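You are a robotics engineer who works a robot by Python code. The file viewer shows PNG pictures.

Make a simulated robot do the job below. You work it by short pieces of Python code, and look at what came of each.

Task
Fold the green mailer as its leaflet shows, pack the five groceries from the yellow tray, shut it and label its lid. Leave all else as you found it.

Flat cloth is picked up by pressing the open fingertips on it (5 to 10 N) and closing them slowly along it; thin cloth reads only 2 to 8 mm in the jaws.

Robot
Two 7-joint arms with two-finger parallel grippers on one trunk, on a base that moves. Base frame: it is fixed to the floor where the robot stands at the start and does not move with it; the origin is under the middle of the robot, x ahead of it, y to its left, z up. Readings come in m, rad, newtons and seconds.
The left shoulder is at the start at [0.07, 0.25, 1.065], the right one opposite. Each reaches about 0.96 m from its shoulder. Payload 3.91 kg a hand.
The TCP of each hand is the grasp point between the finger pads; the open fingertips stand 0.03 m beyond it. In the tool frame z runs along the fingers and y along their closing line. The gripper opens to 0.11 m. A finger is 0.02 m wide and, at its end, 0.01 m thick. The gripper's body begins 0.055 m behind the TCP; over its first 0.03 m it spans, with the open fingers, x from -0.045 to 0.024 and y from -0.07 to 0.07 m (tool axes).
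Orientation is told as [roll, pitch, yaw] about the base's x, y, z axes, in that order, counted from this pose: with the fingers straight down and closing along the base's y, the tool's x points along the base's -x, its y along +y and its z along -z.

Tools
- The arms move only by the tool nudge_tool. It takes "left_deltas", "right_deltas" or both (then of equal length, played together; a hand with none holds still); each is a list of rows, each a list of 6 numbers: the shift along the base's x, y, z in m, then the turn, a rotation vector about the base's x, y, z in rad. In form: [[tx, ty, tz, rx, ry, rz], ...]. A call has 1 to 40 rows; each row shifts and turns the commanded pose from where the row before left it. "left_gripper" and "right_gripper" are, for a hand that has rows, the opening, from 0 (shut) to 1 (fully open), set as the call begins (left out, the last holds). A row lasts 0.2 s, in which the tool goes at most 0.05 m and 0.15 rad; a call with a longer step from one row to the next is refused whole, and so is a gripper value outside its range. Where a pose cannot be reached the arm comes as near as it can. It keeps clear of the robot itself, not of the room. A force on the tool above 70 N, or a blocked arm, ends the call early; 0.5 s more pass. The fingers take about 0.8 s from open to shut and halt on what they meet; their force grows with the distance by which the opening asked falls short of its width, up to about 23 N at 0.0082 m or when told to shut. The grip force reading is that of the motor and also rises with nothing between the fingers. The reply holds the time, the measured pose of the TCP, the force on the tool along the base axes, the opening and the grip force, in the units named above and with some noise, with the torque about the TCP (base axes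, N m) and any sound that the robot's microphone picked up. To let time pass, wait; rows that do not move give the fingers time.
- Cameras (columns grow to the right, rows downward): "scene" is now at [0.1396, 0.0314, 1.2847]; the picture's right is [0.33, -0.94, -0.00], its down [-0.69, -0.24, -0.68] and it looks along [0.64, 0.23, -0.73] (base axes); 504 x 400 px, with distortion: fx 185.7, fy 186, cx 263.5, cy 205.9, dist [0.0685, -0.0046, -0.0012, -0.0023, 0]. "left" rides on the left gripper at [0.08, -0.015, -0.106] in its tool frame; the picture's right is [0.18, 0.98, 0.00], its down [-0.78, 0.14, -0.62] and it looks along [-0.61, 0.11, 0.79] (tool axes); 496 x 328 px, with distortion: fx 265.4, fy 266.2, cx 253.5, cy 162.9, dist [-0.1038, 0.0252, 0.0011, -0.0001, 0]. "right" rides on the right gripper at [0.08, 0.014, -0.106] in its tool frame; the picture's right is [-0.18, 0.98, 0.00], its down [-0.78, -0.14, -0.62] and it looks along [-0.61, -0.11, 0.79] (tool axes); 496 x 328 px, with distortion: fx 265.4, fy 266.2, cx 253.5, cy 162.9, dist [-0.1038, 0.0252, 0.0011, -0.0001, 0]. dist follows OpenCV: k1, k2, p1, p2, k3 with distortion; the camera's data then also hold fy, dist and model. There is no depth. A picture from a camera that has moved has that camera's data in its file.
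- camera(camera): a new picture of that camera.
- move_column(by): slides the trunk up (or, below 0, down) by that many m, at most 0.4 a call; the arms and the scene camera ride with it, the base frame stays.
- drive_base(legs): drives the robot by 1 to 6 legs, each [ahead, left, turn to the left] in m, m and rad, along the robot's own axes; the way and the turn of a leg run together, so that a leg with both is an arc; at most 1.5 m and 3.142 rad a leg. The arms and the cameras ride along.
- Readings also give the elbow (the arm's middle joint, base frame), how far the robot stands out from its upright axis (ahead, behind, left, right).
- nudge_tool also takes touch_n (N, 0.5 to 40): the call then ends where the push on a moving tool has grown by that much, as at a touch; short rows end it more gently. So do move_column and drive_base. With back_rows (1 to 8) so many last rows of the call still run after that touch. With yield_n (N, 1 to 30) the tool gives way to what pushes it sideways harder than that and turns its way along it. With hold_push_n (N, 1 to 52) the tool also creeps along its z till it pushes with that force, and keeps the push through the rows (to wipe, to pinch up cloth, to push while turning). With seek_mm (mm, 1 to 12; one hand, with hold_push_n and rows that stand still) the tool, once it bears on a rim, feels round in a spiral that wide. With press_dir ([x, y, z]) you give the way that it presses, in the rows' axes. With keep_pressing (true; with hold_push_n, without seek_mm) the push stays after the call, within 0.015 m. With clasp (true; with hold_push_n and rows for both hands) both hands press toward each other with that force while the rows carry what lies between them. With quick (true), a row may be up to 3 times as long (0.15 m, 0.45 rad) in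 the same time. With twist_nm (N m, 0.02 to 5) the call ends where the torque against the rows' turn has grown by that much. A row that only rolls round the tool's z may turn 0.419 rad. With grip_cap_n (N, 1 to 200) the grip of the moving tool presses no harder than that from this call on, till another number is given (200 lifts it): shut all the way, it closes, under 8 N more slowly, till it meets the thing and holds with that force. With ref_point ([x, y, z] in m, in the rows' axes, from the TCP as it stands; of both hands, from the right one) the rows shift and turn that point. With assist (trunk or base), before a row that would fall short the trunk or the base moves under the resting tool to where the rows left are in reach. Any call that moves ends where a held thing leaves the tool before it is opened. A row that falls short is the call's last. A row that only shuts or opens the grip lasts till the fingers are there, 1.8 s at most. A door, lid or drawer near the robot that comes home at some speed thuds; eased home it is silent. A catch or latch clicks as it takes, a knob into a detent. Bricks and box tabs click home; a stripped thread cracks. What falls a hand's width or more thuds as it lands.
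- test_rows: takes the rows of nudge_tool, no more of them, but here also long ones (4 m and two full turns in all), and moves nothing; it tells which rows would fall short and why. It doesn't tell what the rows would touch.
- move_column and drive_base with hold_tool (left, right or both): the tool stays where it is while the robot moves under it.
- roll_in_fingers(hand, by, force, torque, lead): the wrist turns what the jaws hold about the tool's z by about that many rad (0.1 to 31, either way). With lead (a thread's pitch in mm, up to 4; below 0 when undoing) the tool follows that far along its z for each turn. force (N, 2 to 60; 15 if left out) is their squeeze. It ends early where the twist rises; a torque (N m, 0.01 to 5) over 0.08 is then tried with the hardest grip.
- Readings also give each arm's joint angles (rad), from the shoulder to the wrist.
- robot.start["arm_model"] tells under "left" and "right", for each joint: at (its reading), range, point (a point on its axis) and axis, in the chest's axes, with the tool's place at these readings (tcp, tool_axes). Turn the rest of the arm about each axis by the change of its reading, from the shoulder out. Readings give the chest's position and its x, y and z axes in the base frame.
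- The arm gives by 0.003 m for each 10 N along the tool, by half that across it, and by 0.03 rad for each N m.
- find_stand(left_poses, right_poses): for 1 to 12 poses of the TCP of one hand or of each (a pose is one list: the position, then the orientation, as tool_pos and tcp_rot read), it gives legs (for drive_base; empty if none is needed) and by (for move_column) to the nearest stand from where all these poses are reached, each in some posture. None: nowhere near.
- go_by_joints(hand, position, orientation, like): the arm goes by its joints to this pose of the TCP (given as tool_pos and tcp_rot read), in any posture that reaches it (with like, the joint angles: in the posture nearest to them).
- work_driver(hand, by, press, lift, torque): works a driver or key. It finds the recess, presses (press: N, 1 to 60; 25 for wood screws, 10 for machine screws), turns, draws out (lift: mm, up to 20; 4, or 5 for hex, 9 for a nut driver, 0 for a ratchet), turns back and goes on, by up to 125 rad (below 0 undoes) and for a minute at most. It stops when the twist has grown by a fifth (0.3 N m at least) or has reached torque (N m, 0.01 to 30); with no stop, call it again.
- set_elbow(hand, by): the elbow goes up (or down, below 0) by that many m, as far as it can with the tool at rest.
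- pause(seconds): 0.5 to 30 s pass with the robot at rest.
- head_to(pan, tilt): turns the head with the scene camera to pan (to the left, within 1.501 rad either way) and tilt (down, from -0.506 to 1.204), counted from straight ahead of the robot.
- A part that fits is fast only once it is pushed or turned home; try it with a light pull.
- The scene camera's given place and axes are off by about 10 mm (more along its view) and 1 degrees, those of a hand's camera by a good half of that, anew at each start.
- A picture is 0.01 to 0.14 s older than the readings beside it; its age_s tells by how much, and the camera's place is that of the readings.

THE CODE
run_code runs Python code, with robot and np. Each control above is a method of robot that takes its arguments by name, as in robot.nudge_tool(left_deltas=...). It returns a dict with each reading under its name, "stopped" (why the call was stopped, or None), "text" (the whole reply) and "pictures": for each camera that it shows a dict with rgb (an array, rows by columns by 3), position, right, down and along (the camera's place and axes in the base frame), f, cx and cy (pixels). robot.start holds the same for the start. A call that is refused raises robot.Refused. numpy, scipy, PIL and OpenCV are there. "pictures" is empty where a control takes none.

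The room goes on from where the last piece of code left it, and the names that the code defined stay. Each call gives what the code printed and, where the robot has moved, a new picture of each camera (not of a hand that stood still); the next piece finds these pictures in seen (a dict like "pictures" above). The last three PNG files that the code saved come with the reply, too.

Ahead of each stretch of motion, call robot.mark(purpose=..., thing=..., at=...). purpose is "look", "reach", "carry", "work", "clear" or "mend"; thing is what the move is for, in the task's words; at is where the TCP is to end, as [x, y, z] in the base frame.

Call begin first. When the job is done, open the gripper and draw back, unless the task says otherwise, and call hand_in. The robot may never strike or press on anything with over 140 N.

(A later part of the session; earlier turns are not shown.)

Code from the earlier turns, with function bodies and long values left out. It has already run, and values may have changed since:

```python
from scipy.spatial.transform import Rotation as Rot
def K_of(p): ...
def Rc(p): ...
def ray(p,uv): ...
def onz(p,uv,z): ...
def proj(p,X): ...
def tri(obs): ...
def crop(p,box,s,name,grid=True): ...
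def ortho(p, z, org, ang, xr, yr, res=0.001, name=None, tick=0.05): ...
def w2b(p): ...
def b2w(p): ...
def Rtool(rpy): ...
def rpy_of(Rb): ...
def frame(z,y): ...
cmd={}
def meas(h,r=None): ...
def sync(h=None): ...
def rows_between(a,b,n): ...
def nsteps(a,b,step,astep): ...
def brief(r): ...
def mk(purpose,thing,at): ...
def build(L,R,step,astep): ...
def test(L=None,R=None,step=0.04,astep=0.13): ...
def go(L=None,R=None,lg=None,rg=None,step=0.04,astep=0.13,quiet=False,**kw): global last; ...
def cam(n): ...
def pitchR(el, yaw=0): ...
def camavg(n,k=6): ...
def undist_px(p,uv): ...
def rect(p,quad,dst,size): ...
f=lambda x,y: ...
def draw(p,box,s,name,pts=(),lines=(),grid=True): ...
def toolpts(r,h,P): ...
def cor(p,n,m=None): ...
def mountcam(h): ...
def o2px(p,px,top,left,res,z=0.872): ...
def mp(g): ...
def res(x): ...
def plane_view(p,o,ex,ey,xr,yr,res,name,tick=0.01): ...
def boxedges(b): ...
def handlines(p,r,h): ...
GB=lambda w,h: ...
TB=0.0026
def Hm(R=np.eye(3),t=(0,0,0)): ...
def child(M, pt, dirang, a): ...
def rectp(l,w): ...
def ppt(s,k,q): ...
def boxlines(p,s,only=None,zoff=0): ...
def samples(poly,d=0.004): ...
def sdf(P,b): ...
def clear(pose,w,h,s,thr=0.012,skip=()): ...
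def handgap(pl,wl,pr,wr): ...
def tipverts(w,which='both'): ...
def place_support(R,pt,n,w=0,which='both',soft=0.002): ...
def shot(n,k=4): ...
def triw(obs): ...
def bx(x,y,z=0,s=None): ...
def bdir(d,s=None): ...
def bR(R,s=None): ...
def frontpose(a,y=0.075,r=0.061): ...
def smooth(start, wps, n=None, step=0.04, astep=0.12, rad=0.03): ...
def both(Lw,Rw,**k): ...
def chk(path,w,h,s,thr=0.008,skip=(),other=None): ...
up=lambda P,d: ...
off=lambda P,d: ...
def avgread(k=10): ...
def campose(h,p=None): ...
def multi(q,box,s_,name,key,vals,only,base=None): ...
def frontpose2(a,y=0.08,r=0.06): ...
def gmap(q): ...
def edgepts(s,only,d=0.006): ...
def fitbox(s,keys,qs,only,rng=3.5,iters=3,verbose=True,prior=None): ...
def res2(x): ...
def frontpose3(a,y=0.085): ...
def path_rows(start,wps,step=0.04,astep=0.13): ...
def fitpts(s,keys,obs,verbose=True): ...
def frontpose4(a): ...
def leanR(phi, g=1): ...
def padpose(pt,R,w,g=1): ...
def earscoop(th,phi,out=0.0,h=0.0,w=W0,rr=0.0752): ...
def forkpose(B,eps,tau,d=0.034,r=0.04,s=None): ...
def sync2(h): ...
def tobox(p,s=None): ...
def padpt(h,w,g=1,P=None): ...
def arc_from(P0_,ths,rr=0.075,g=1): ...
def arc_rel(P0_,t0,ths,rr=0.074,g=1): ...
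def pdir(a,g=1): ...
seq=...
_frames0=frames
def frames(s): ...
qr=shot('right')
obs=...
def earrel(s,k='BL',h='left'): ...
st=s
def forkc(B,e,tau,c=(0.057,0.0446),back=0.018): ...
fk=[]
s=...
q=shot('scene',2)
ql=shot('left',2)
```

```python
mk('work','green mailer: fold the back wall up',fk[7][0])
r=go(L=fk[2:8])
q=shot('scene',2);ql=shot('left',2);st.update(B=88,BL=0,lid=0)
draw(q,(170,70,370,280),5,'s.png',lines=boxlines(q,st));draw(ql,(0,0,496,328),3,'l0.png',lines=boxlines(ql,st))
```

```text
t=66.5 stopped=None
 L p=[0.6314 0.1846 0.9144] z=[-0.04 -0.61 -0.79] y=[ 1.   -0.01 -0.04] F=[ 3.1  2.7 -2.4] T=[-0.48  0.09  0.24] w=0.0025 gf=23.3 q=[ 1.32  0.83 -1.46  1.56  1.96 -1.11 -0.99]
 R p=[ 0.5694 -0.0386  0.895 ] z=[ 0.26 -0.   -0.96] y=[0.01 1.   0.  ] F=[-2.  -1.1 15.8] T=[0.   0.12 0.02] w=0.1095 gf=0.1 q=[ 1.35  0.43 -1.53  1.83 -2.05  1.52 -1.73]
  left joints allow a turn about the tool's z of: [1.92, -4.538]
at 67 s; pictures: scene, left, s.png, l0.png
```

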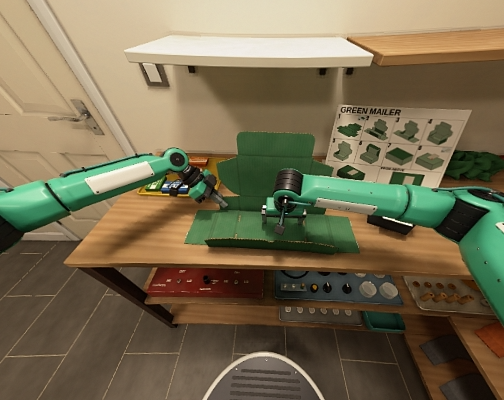

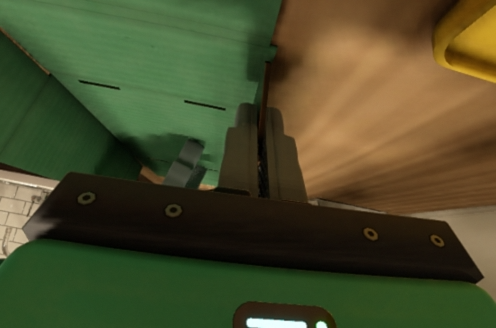

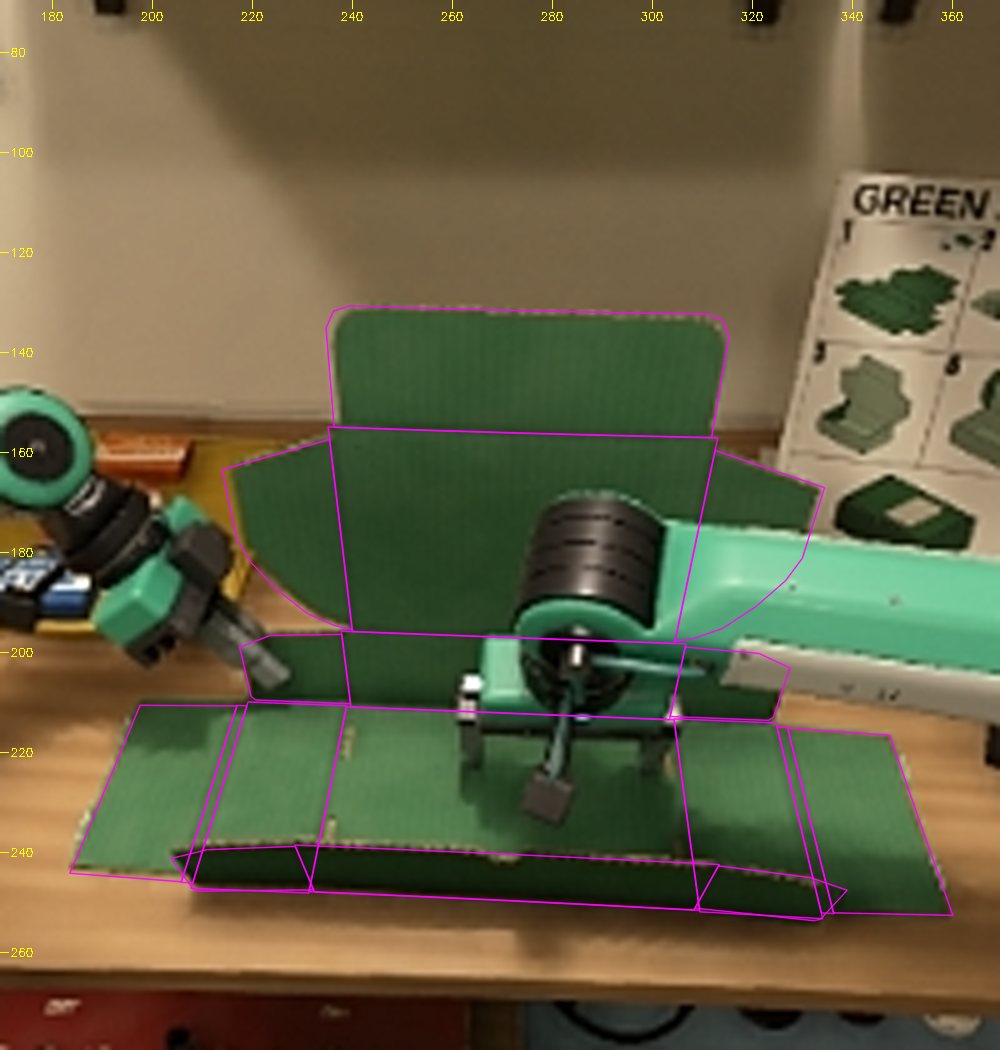

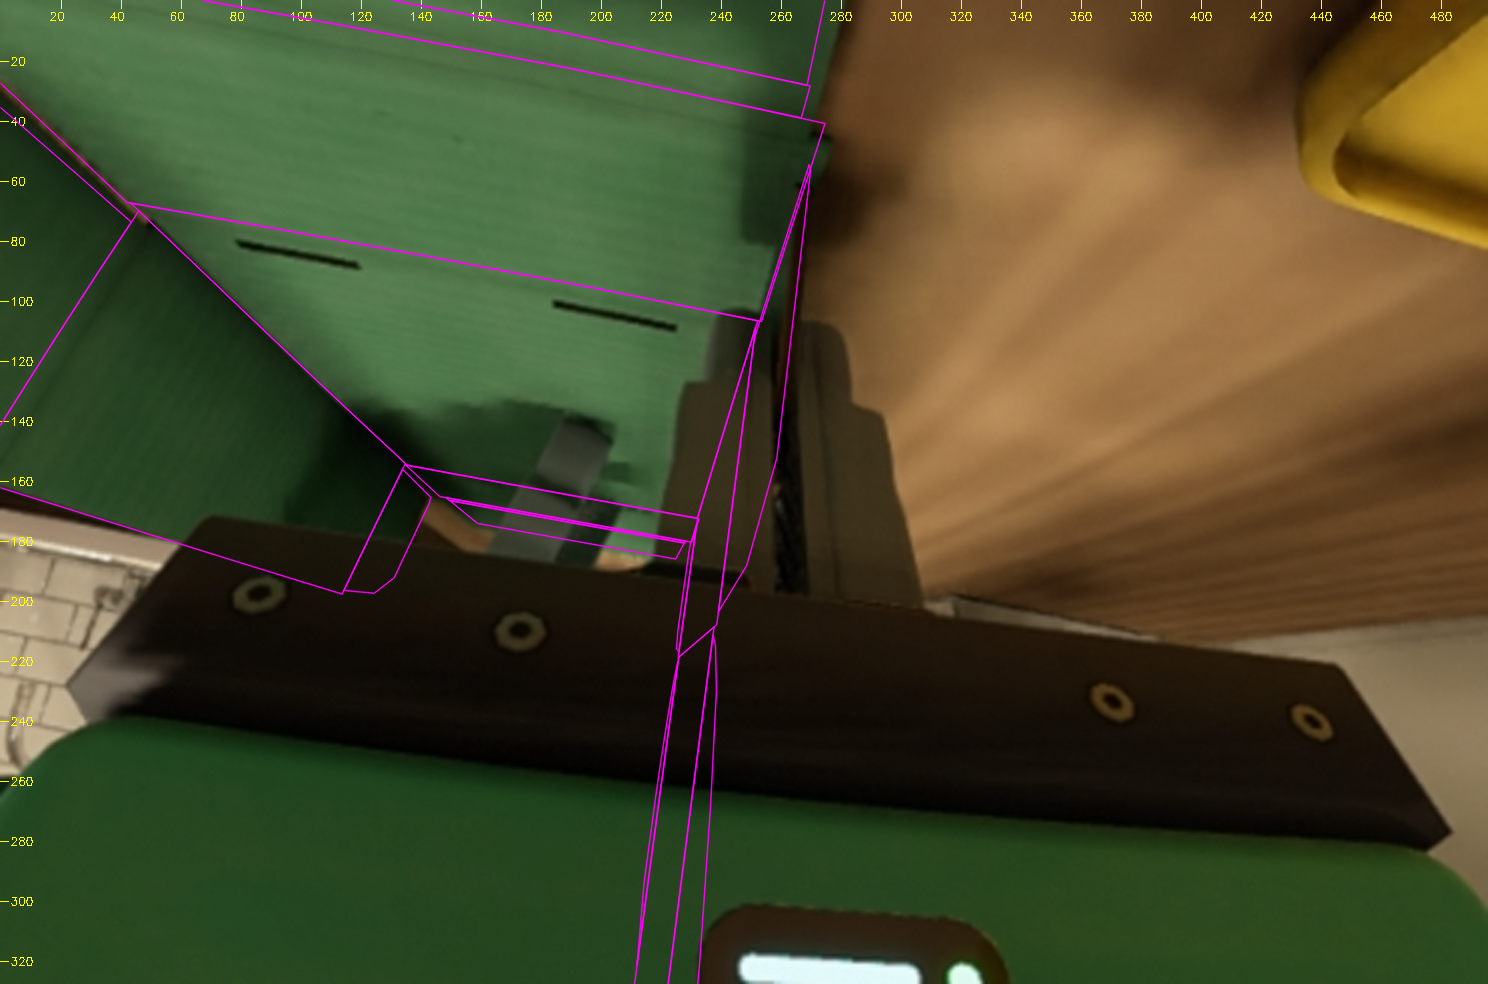

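```python
ql=shot('left');q=shot('scene');qr=shot('right')
s=dict(st)
s=fitbox(s,['u','v','yaw'],[q,qr],['R1','R3','L3'])
obs=[(ql,'L1',(.0752,-.081,0),(277,46)),(ql,'base',(.0589,.117,0.001),(225,109.3)),(ql,'base',(.0251,.117,0.001),(184,100.5)),(ql,'base',(-.0251,.117,0.001),(119.5,88.7)),(ql,'base',(-.0589,.117,0.001),(78.5,80.5)),
(q,'lid',(.157,.109,0),(236.5,155.5)),(q,'lid',(.157,-.109,0),(312,157)),(q,'T',(.07,0,0),(275.5,131.7))]
s=fitpts(s,['B','roll','L1','u'],obs);earrel(s)
print(cmd['left'][0],meas('left')[0],campose('left')[0])
```

```text
{'u': 0.5497, 'v': 0.0012, 'yaw': -0.0264} n [101, 15] mad 0.17 bias -0.02
{'B': 88.975, 'roll': 0.5161, 'L1': -0.252, 'u': 0.5486} [ 3.3  0.5  1.4 -0.4 -1.1 -0.3 -1.5 -1.  -3.7 -0.8  0.3 -1.   0.7  0.7  0.4  0.2]
normal in tool [ 0.03 -1.    0.01] tip in ear [ 0.0471 -0.0279  0.0032] dir [-0.6211  0.7837  0.006 ]
[0.6321 0.1838 0.9144] [0.6314 0.1846 0.9144] [0.6328 0.185  0.9137]
at 67 s; pictures: none, as the robot has not moved
```

```python
st=s;st['roll']=0;st['L1']=0
sT=dict(st);sT.update(u=0.532,v=0.04,yaw=0.0)
def lerp(a,b,k): 
    s=dict(a);s.update({x:a[x]+(b[x]-a[x])*k for x in('u','v','yaw')});return s
def heldB(B,e,s,press=0.0007):
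    P,s2=forkpose(B,e,52,d=0.047,r=0.028,s=s);return off(P,(0,0,-press))+(1,),s2
Ls=[(89,0,0),(89,0,0),(89,0,0),(89,0,0),(89,0,0),(89,0,0),(90,0,.1),(93,0,.3),(98,0,.55),(105,-1,.8),(112,-2,.95),(119,-3,1),(126,-4,1),(132,-5,1),(136,-6,1),(139,-6,1)]
LP=[heldB(B,e,lerp(st,sT,k)) for B,e,k in Ls]
def yawR(R,a): return Rot.from_euler('z',a,degrees=True).as_matrix()@R
_st=st;st=sT
def earpush(k,e,s,d=0.06,r=0.042,lean=48):
    g=1 if k[1]=='L' else -1;fb=1 if k[0]=='F' else -1
    R=yawR(leanR(lean,g),g*fb*np.interp(e,[0,70,140],[22,8,0]))
    s=dict(s);s[k]=e;M=frames(s)[k][0];sg=np.sign(frames(s)[k][1][0][1])
    return (place_support(R,ppt(s,k,(d,sg*r,-TB/2)),M[:3,2],soft=0.002),R,1),s
Pw=earpush('FR',-22,sT)[0];st=_st
holdR=meas('right');sync2('right')
RP=smooth(cmd['right'],[(cmd['right'][0]+[-0.012,-0.015,0.095],bR(pitchR(80))),((0.46,-0.21,1.0),yawR(leanR(30,-1),-12)),(Pw[0]+[-0.012,0,0.02],Pw[1]),Pw[:2]],n=len(LP),rad=0.04)
for i,((P,s2),Q) in enumerate(zip(LP,RP)):
    print(i,clear(P,0.003,'left',s2,skip=['BL'],thr=0.01),Q[0].round(3),clear(Q,0.11 if i<3 else 0.0,'right',s2,thr=0.02))
test(L=[p for p,_ in LP],R=RP);
```

```text
0 [] [ 0.566 -0.042  0.921] []
1 [] [ 0.563 -0.046  0.947] []
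2 [] [ 0.558 -0.053  0.97 ] []
3 [] [ 0.55  -0.065  0.985] []
4 [] [ 0.539 -0.083  0.991] []
5 [] [ 0.525 -0.105  0.993] []
6 [] [ 0.511 -0.127  0.994] []
7 [] [ 0.498 -0.149  0.996] []
8 [] [ 0.484 -0.171  0.997] []
9 [] [ 0.47  -0.189  0.997] []
10 [] [ 0.456 -0.197  0.992] []
11 [] [ 0.44  -0.194  0.982] []
12 [] [ 0.424 -0.181  0.967] []
13 [] [ 0.408 -0.168  0.952] ['FR/tip+ 15.7']
14 ['L1/tip- 9.4'] [ 0.393 -0.156  0.936] []
15 ['L1/tip- 8.4'] [ 0.402 -0.154  0.915] ['FR/tip+ 17.8']
16 rows: every row is in reach
at 67 s; pictures: scene
```

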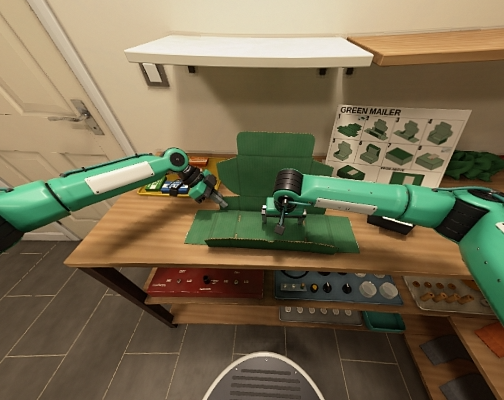

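```python
Ls=[(89,0,0),(89,0,0),(89,0,0),(89,0,0),(89,0,0),(90,0,0),(92,0,0),(96,0,0),(102,0,0),(108,-1,.08),(114,-2,.3),(120,-3,.6),(126,-4,.88),(132,-5,1),(136,-6,1),(139,-6,1)]
LP=[heldB(B,e,lerp(st,sT,k)) for B,e,k in Ls]
for i,((P,s2),Q) in enumerate(zip(LP,RP)):
    c=clear(Q,0.11 if i<3 else 0.0,'right',s2,thr=0.012)
    if c: print(i,c)
mk('work','green mailer: crease the back wall',LP[-1][0][0])
r=go(L=[p for p,_ in LP],R=RP,rg=0.0)
st=LP[-1][1]
last=robot.pause(seconds=1.0);brief(last)
q=shot('scene',2);ql=shot('left',2);qr=shot('right',2)
draw(q,(150,110,370,290),6,'s.png',lines=boxlines(q,st));draw(ql,(0,0,496,328),3,'l0.png',lines=boxlines(ql,st));draw(qr,(0,0,496,328),3,'r0.png',lines=boxlines(qr,st))
```

```text
t=70.8 stopped=None
 L p=[0.5772 0.2239 0.8995] z=[ 0.55 -0.62 -0.56] y=[ 0.65 -0.1   0.75] F=[2.4 0.1 5.9] T=[-0.29  0.18  0.14] w=0.0025 gf=22.8 q=[ 1.13  1.17 -1.48  2.04  1.15 -0.39 -1.  ]
 R p=[ 0.4017 -0.153   0.9095] z=[ 0.28  0.69 -0.67] y=[0.25 0.62 0.74] F=[-0.5  0.3 -0.4] T=[0.01 0.01 0.  ] w=0.0000 gf=18.3 q=[ 0.84  1.22 -1.24  2.43 -1.99  0.68 -1.59]
  left joints allow a turn about the tool's z of: [4.014, -5.061]
  right joints allow a turn about the tool's z of: [5.236, -1.396]
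t=71.8 stopped=None
 L p=[0.5772 0.224  0.8995] z=[ 0.55 -0.62 -0.56] y=[ 0.65 -0.1   0.75] F=[ 2.5 -0.3  5. ] T=[-0.21  0.18  0.12] w=0.0025 gf=23.2 q=[ 1.12  1.17 -1.48  2.04  1.14 -0.39 -1.  ]
 R p=[ 0.4018 -0.153   0.9094] z=[ 0.28  0.69 -0.67] y=[0.25 0.62 0.74] F=[-0.6  0.7 -0.3] T=[-0.02  0.01 -0.03] w=0.0000 gf=17.9 q=[ 0.84  1.22 -1.24  2.43 -1.99  0.68 -1.59]
  left_mean force: [1.52, 0.59, 5.39]
  right_mean force: [0.13, 0.08, -0.14]
at 72 s; pictures: scene, right, left, s.png, l0.png, r0.png
```

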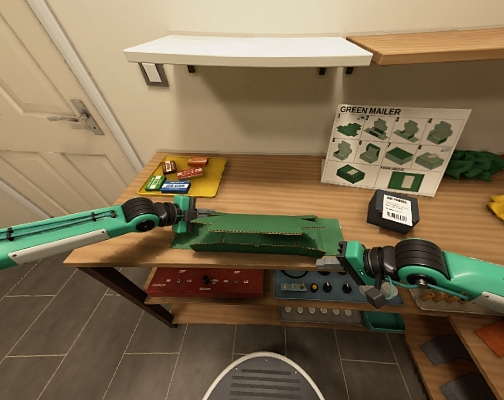

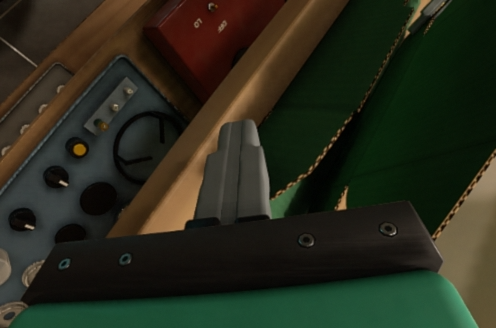

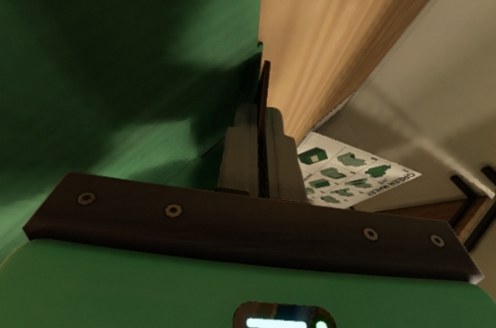

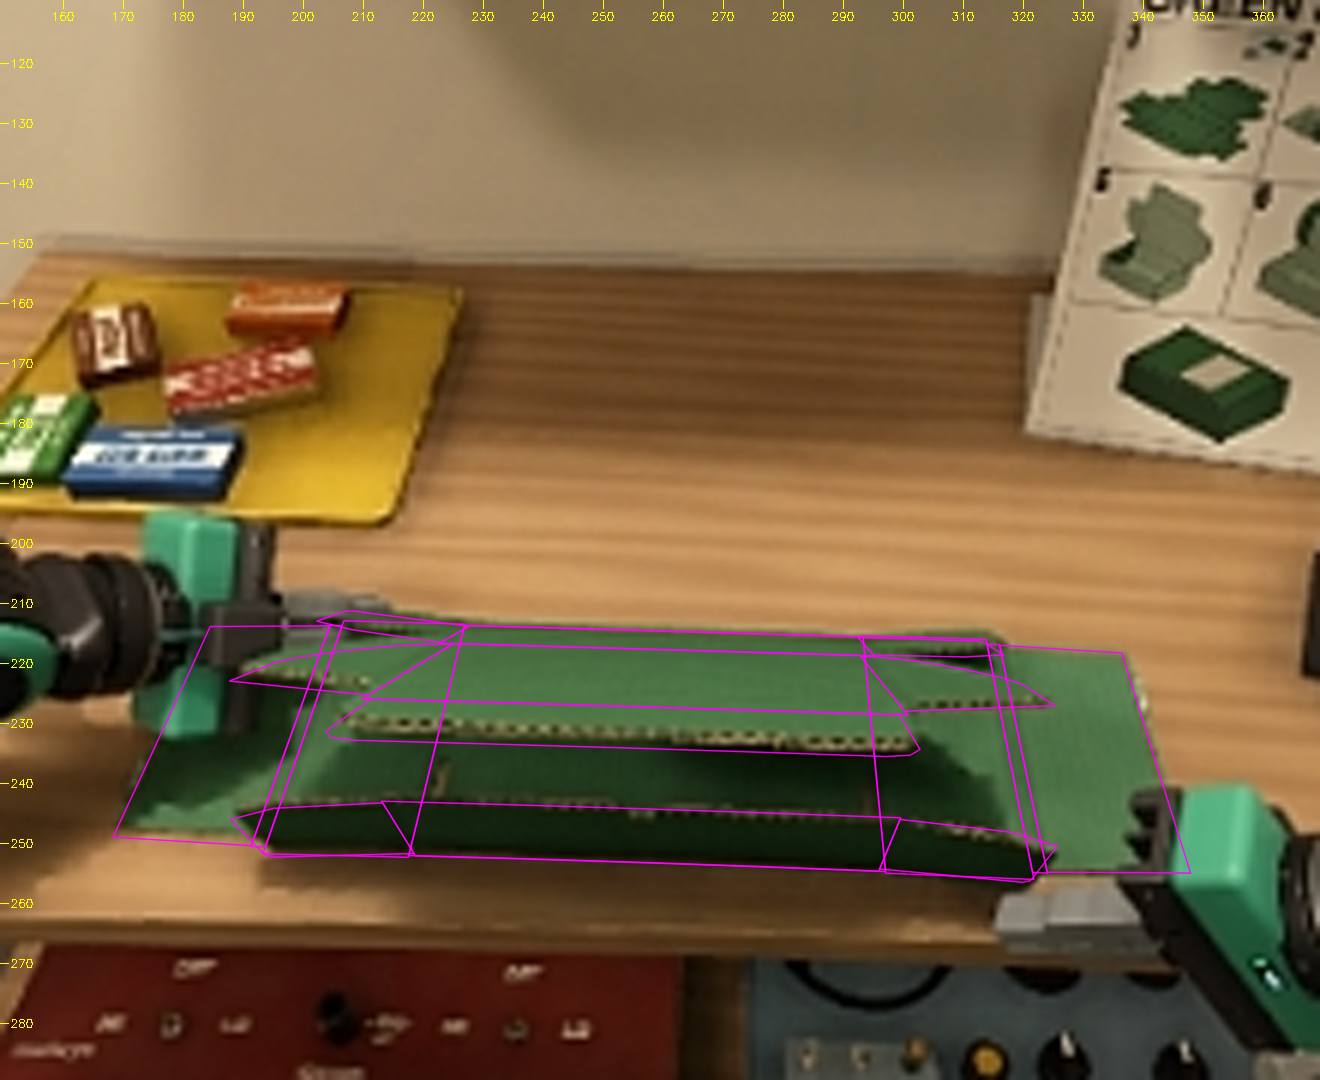

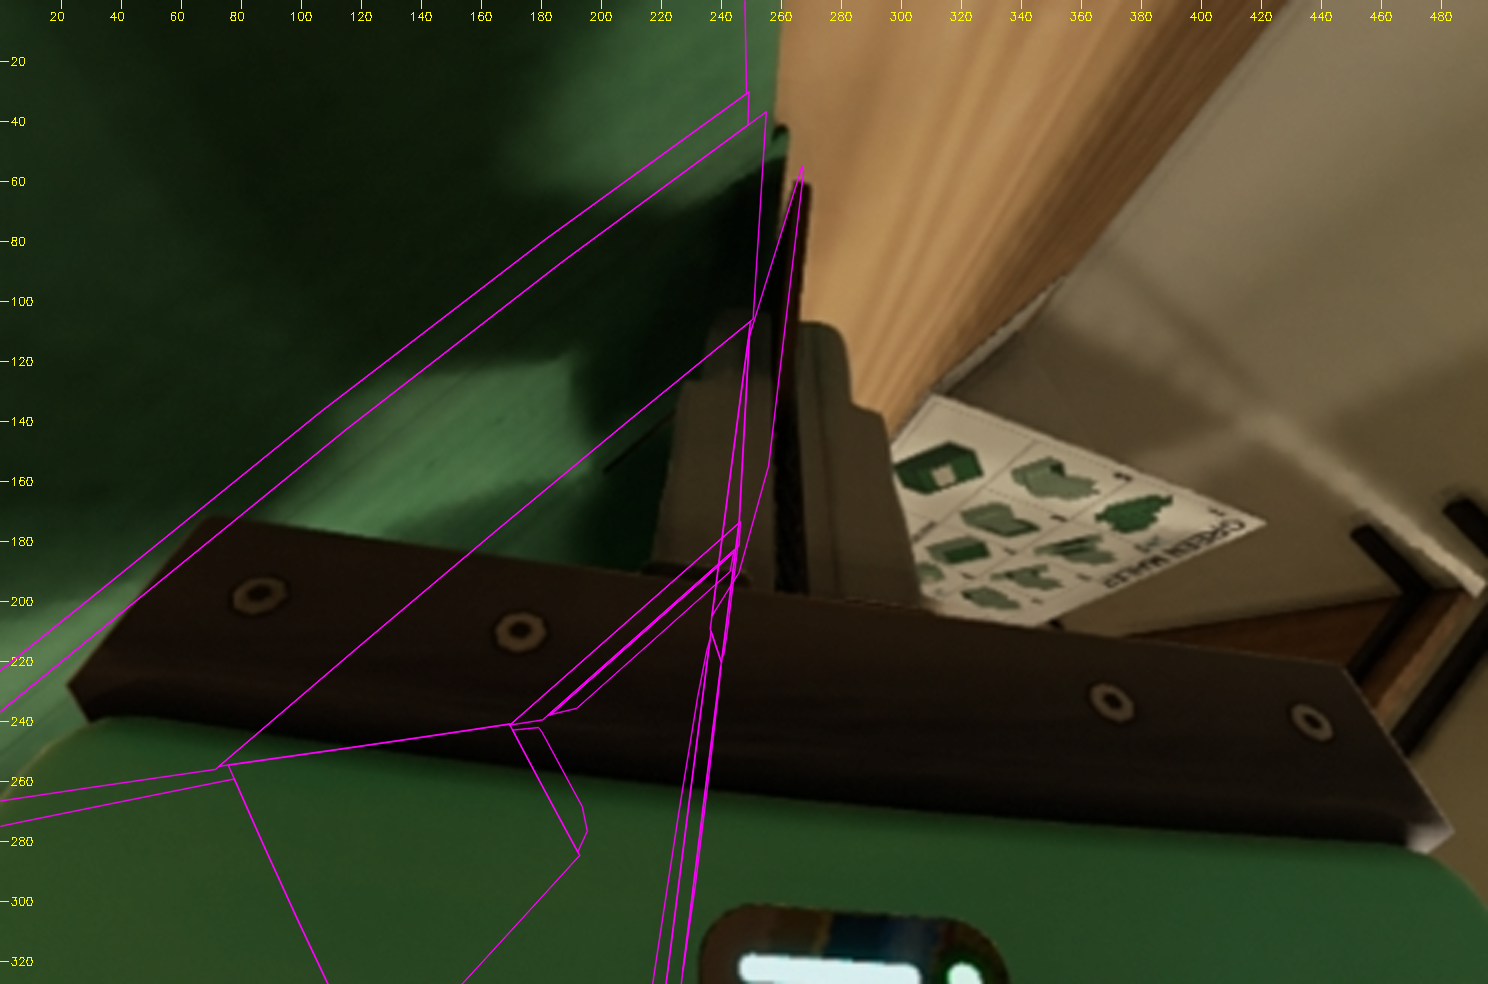

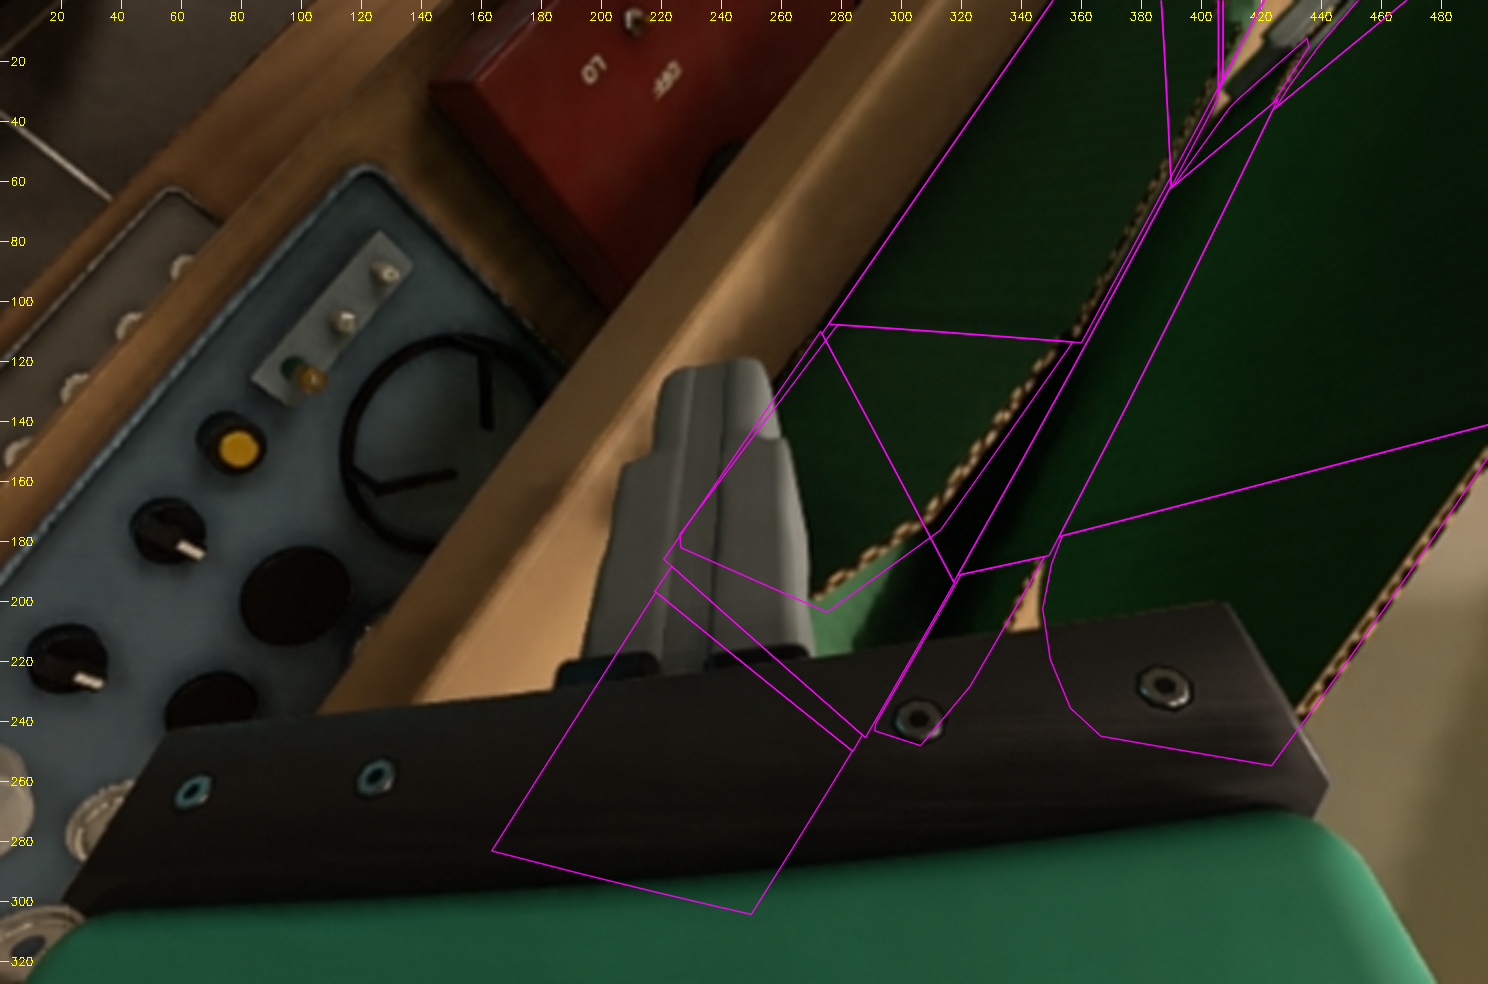

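```python
P,s2=heldB(142,-6,sT)
r=go(L=[P]);last=robot.pause(seconds=6.0);brief(last)
q=shot('scene',2);s=fitbox(st,['u','v','yaw'],[q],['L3','R3','R1','L1','F','FL','FR'])
s=fitpts(s,['B'],[(q,'T',(.07,0,0),(256,234))]) if 0 else s
crop(q,(150,190,370,290),6,'s0.png')
LP=[heldB(B,e,sT)[0] for B,e in [(135,-6),(127,-5),(119,-3),(111,-2),(103,-1),(95,0),(88,0),(82,0)]]
mk('work','green mailer: let the back wall come upright',LP[-1][0])
r=go(L=LP+[(LP[-1][0],None,2)])
st['B']=82;st['BL']=0
q=shot('scene',2);draw(q,(150,110,370,290),6,'s.png',lines=boxlines(q,st))
```

```text
t=72.4 stopped=None
 L p=[0.5756 0.2256 0.8974] z=[ 0.57 -0.62 -0.54] y=[ 0.62 -0.1   0.78] F=[1.  2.  6.7] T=[-0.25  0.53 -0.02] w=0.0032 gf=22.5 q=[ 1.09  1.18 -1.47  2.05  1.05 -0.36 -0.95]
 R p=[ 0.4015 -0.1529  0.9096] z=[ 0.27  0.69 -0.67] y=[0.25 0.62 0.74] F=[-0.2  0.3  0. ] T=[ 0.01  0.01 -0.02] w=0.0000 gf=17.7 q=[ 0.84  1.22 -1.24  2.43 -1.99  0.68 -1.59]
  left joints allow a turn about the tool's z of: [4.014, -5.061]
t=78.4 stopped=None
 L p=[0.5757 0.2256 0.8975] z=[ 0.57 -0.62 -0.54] y=[ 0.62 -0.1   0.78] F=[2.3 1.2 7.4] T=[-0.28  0.49 -0.04] w=0.0029 gf=23.6 q=[ 1.09  1.18 -1.47  2.05  1.06 -0.36 -0.96]
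 R p=[ 0.4017 -0.1529  0.9094] z=[ 0.28  0.69 -0.67] y=[0.25 0.62 0.74] F=[-0.4 -0.7 -0.1] T=[-0.01 -0.01  0.05] w=0.0000 gf=18.3 q=[ 0.84  1.22 -1.24  2.43 -1.99  0.68 -1.59]
  left_mean force: [1.42, 2.14, 7.89]
  right_mean force: [0.02, -0.04, -0.07]
{'u': 0.5357, 'v': 0.037, 'yaw': -0.0031} n [156] mad 0.2 bias 0.21
t=80.5 stopped=None
 L p=[0.6179 0.2243 0.9129] z=[-0.11 -0.62 -0.78] y=[ 0.99 -0.   -0.14] F=[-0.1  0.5  4.6] T=[-0.07  0.03 -0.01] w=0.0022 gf=23.3 q=[ 1.34  0.9  -1.48  1.54  2.07 -1.19 -1.04]
 R p=[ 0.4015 -0.153   0.9096] z=[ 0.27  0.69 -0.67] y=[0.25 0.62 0.74] F=[-0.5  0.4  0. ] T=[-0.01  0.01 -0.01] w=0.0000 gf=18.2 q=[ 0.84  1.22 -1.24  2.43 -1.99  0.68 -1.59]
  left_mean force: [-0.68, 0.85, 4.98]
  right_mean force: [0.15, 0.18, 0.6]
  left joints allow a turn about the tool's z of: [1.92, -4.538]
at 80 s; pictures: scene, left, s0.png, s.png
```

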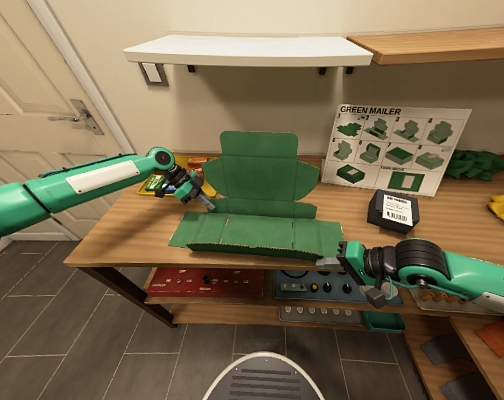

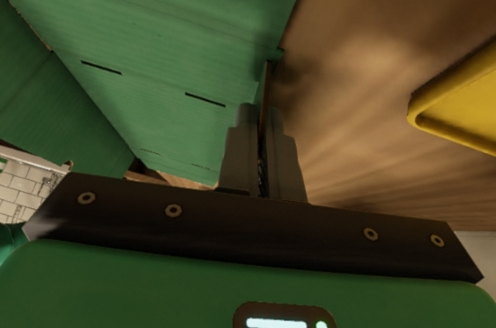

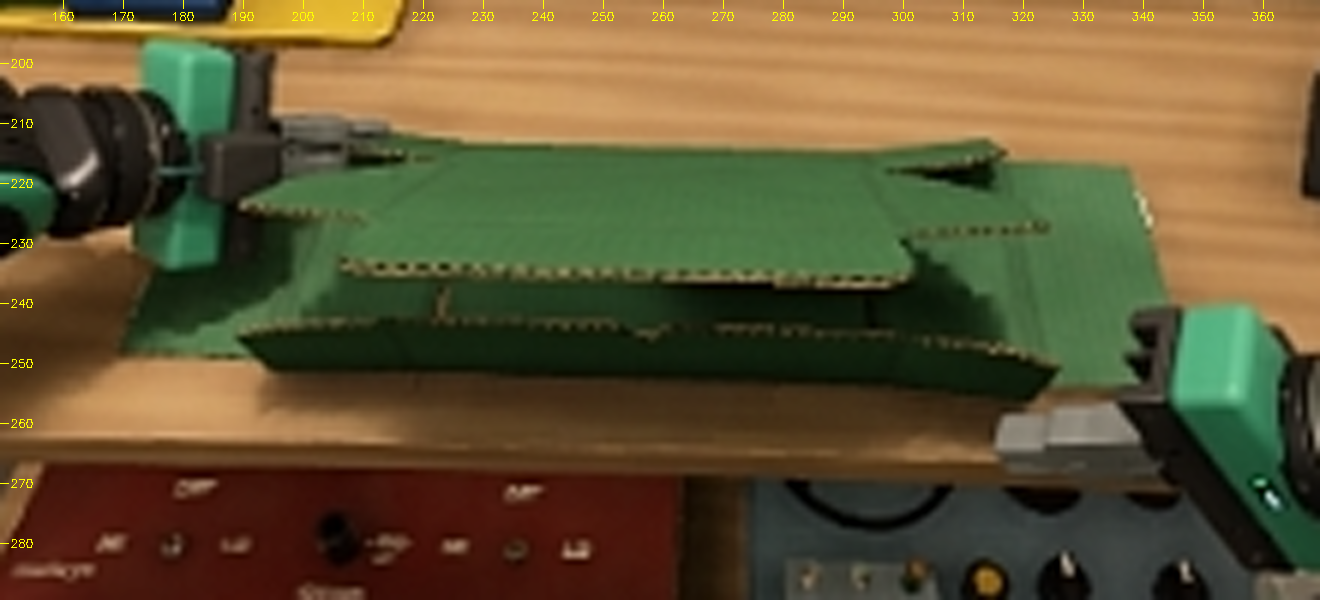

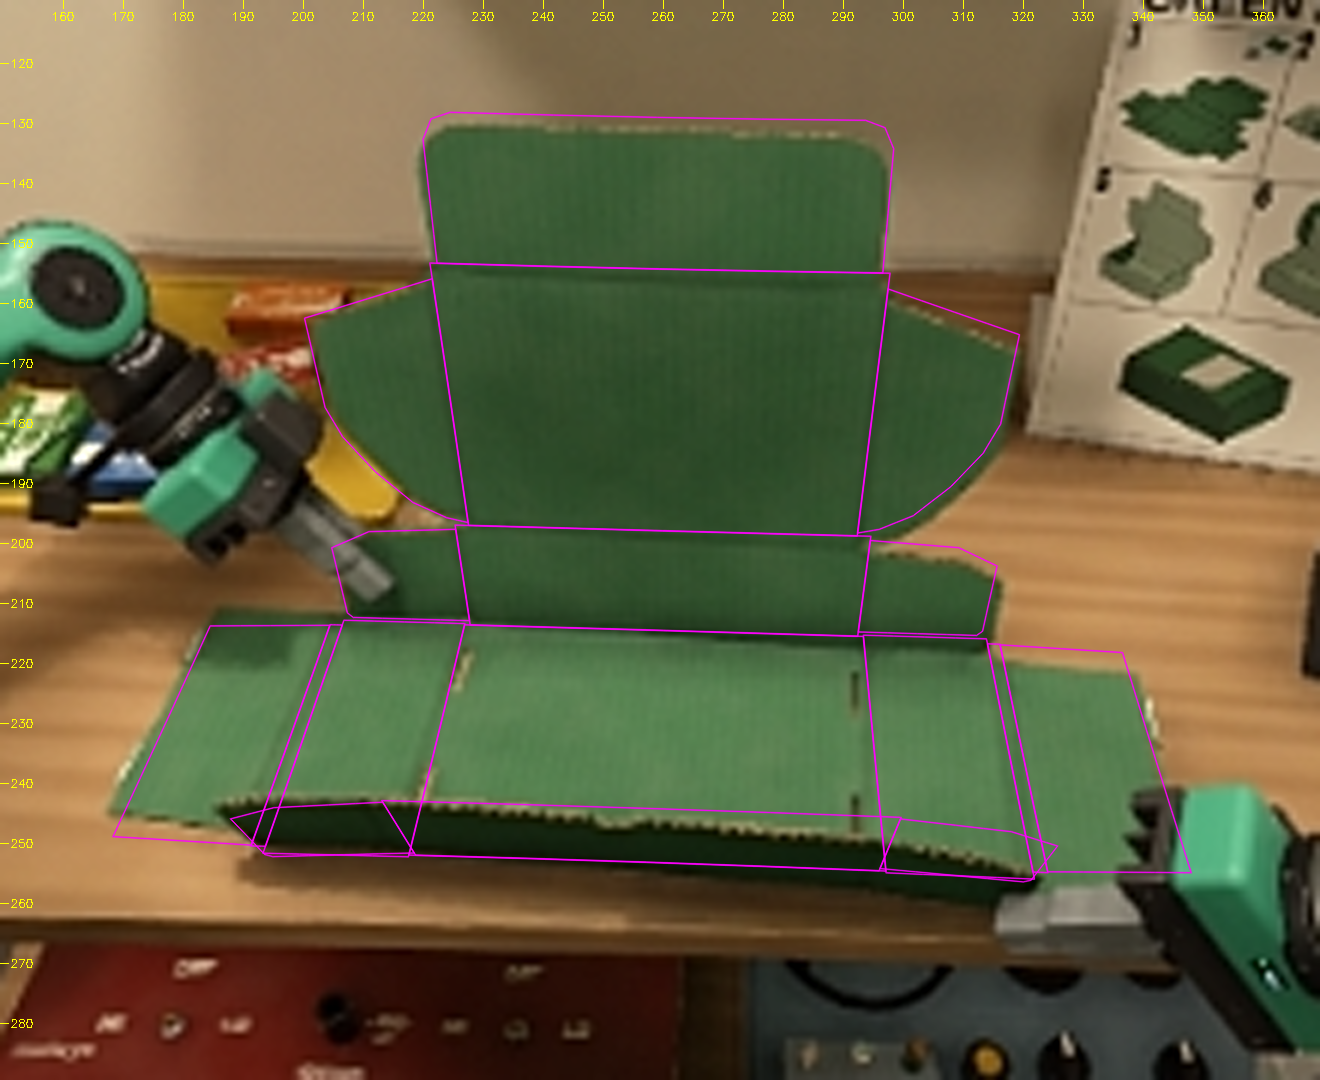

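```python
P0_=cmd['left'];Pw_=(P0_[0]-0.05*P0_[1][:,2],P0_[1])
RHL=pitchR(65,-90)
Lp=[(P0_[0],None,1)]+smooth(P0_,[Pw_,((0.565,0.20,0.985),pitchR(58,-88))],rad=0.02)
mk('clear','green mailer: left back ear',Lp[-1][0])
s=dict(st);s.update(yaw=-0.05,BL=20);chk(Lp[3:],0.04,'left',s,thr=0.012)
r=go(L=Lp,lg=0.04)
q=shot('scene');ql=shot('left');qr=shot('right')
s.update(u=0.529,v=0.042,B=85,BL=15)
s=fitbox(s,['u','v','yaw'],[q],['L3','R3','R1','L1'],rng=5)
draw(q,(150,110,370,290),6,'s.png',lines=boxlines(q,s));draw(ql,(0,0,496,328),3,'l0.png',lines=boxlines(ql,s));draw(qr,(0,0,496,328),3,'r0.png',lines=boxlines(qr,s))
```

```text
left 0 [0.588 0.222 0.971] ['BL/tip+ 10.1'] None
t=83.2 stopped=None
 L p=[0.5644 0.2015 0.9833] z=[ 0.02 -0.53 -0.85] y=[ 1.    0.04 -0.  ] F=[-0.  -0.4  0.4] T=[ 0.03 -0.02  0.02] w=0.0403 gf=0.0 q=[ 1.48  0.99 -1.5   1.87  1.88 -1.15 -0.73]
 R p=[ 0.4019 -0.153   0.9094] z=[ 0.27  0.69 -0.67] y=[0.25 0.62 0.74] F=[0.2 0.5 0. ] T=[-0.02  0.01 -0.01] w=0.0000 gf=18.3 q=[ 0.84  1.22 -1.24  2.43 -1.99  0.68 -1.59]
  left joints allow a turn about the tool's z of: [2.269, -3.84]
{'u': 0.5264, 'v': 0.0451, 'yaw': -0.0697} n [83] mad 0.21 bias 0.06
at 83 s; pictures: scene, left, s.png, l0.png, r0.png
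```

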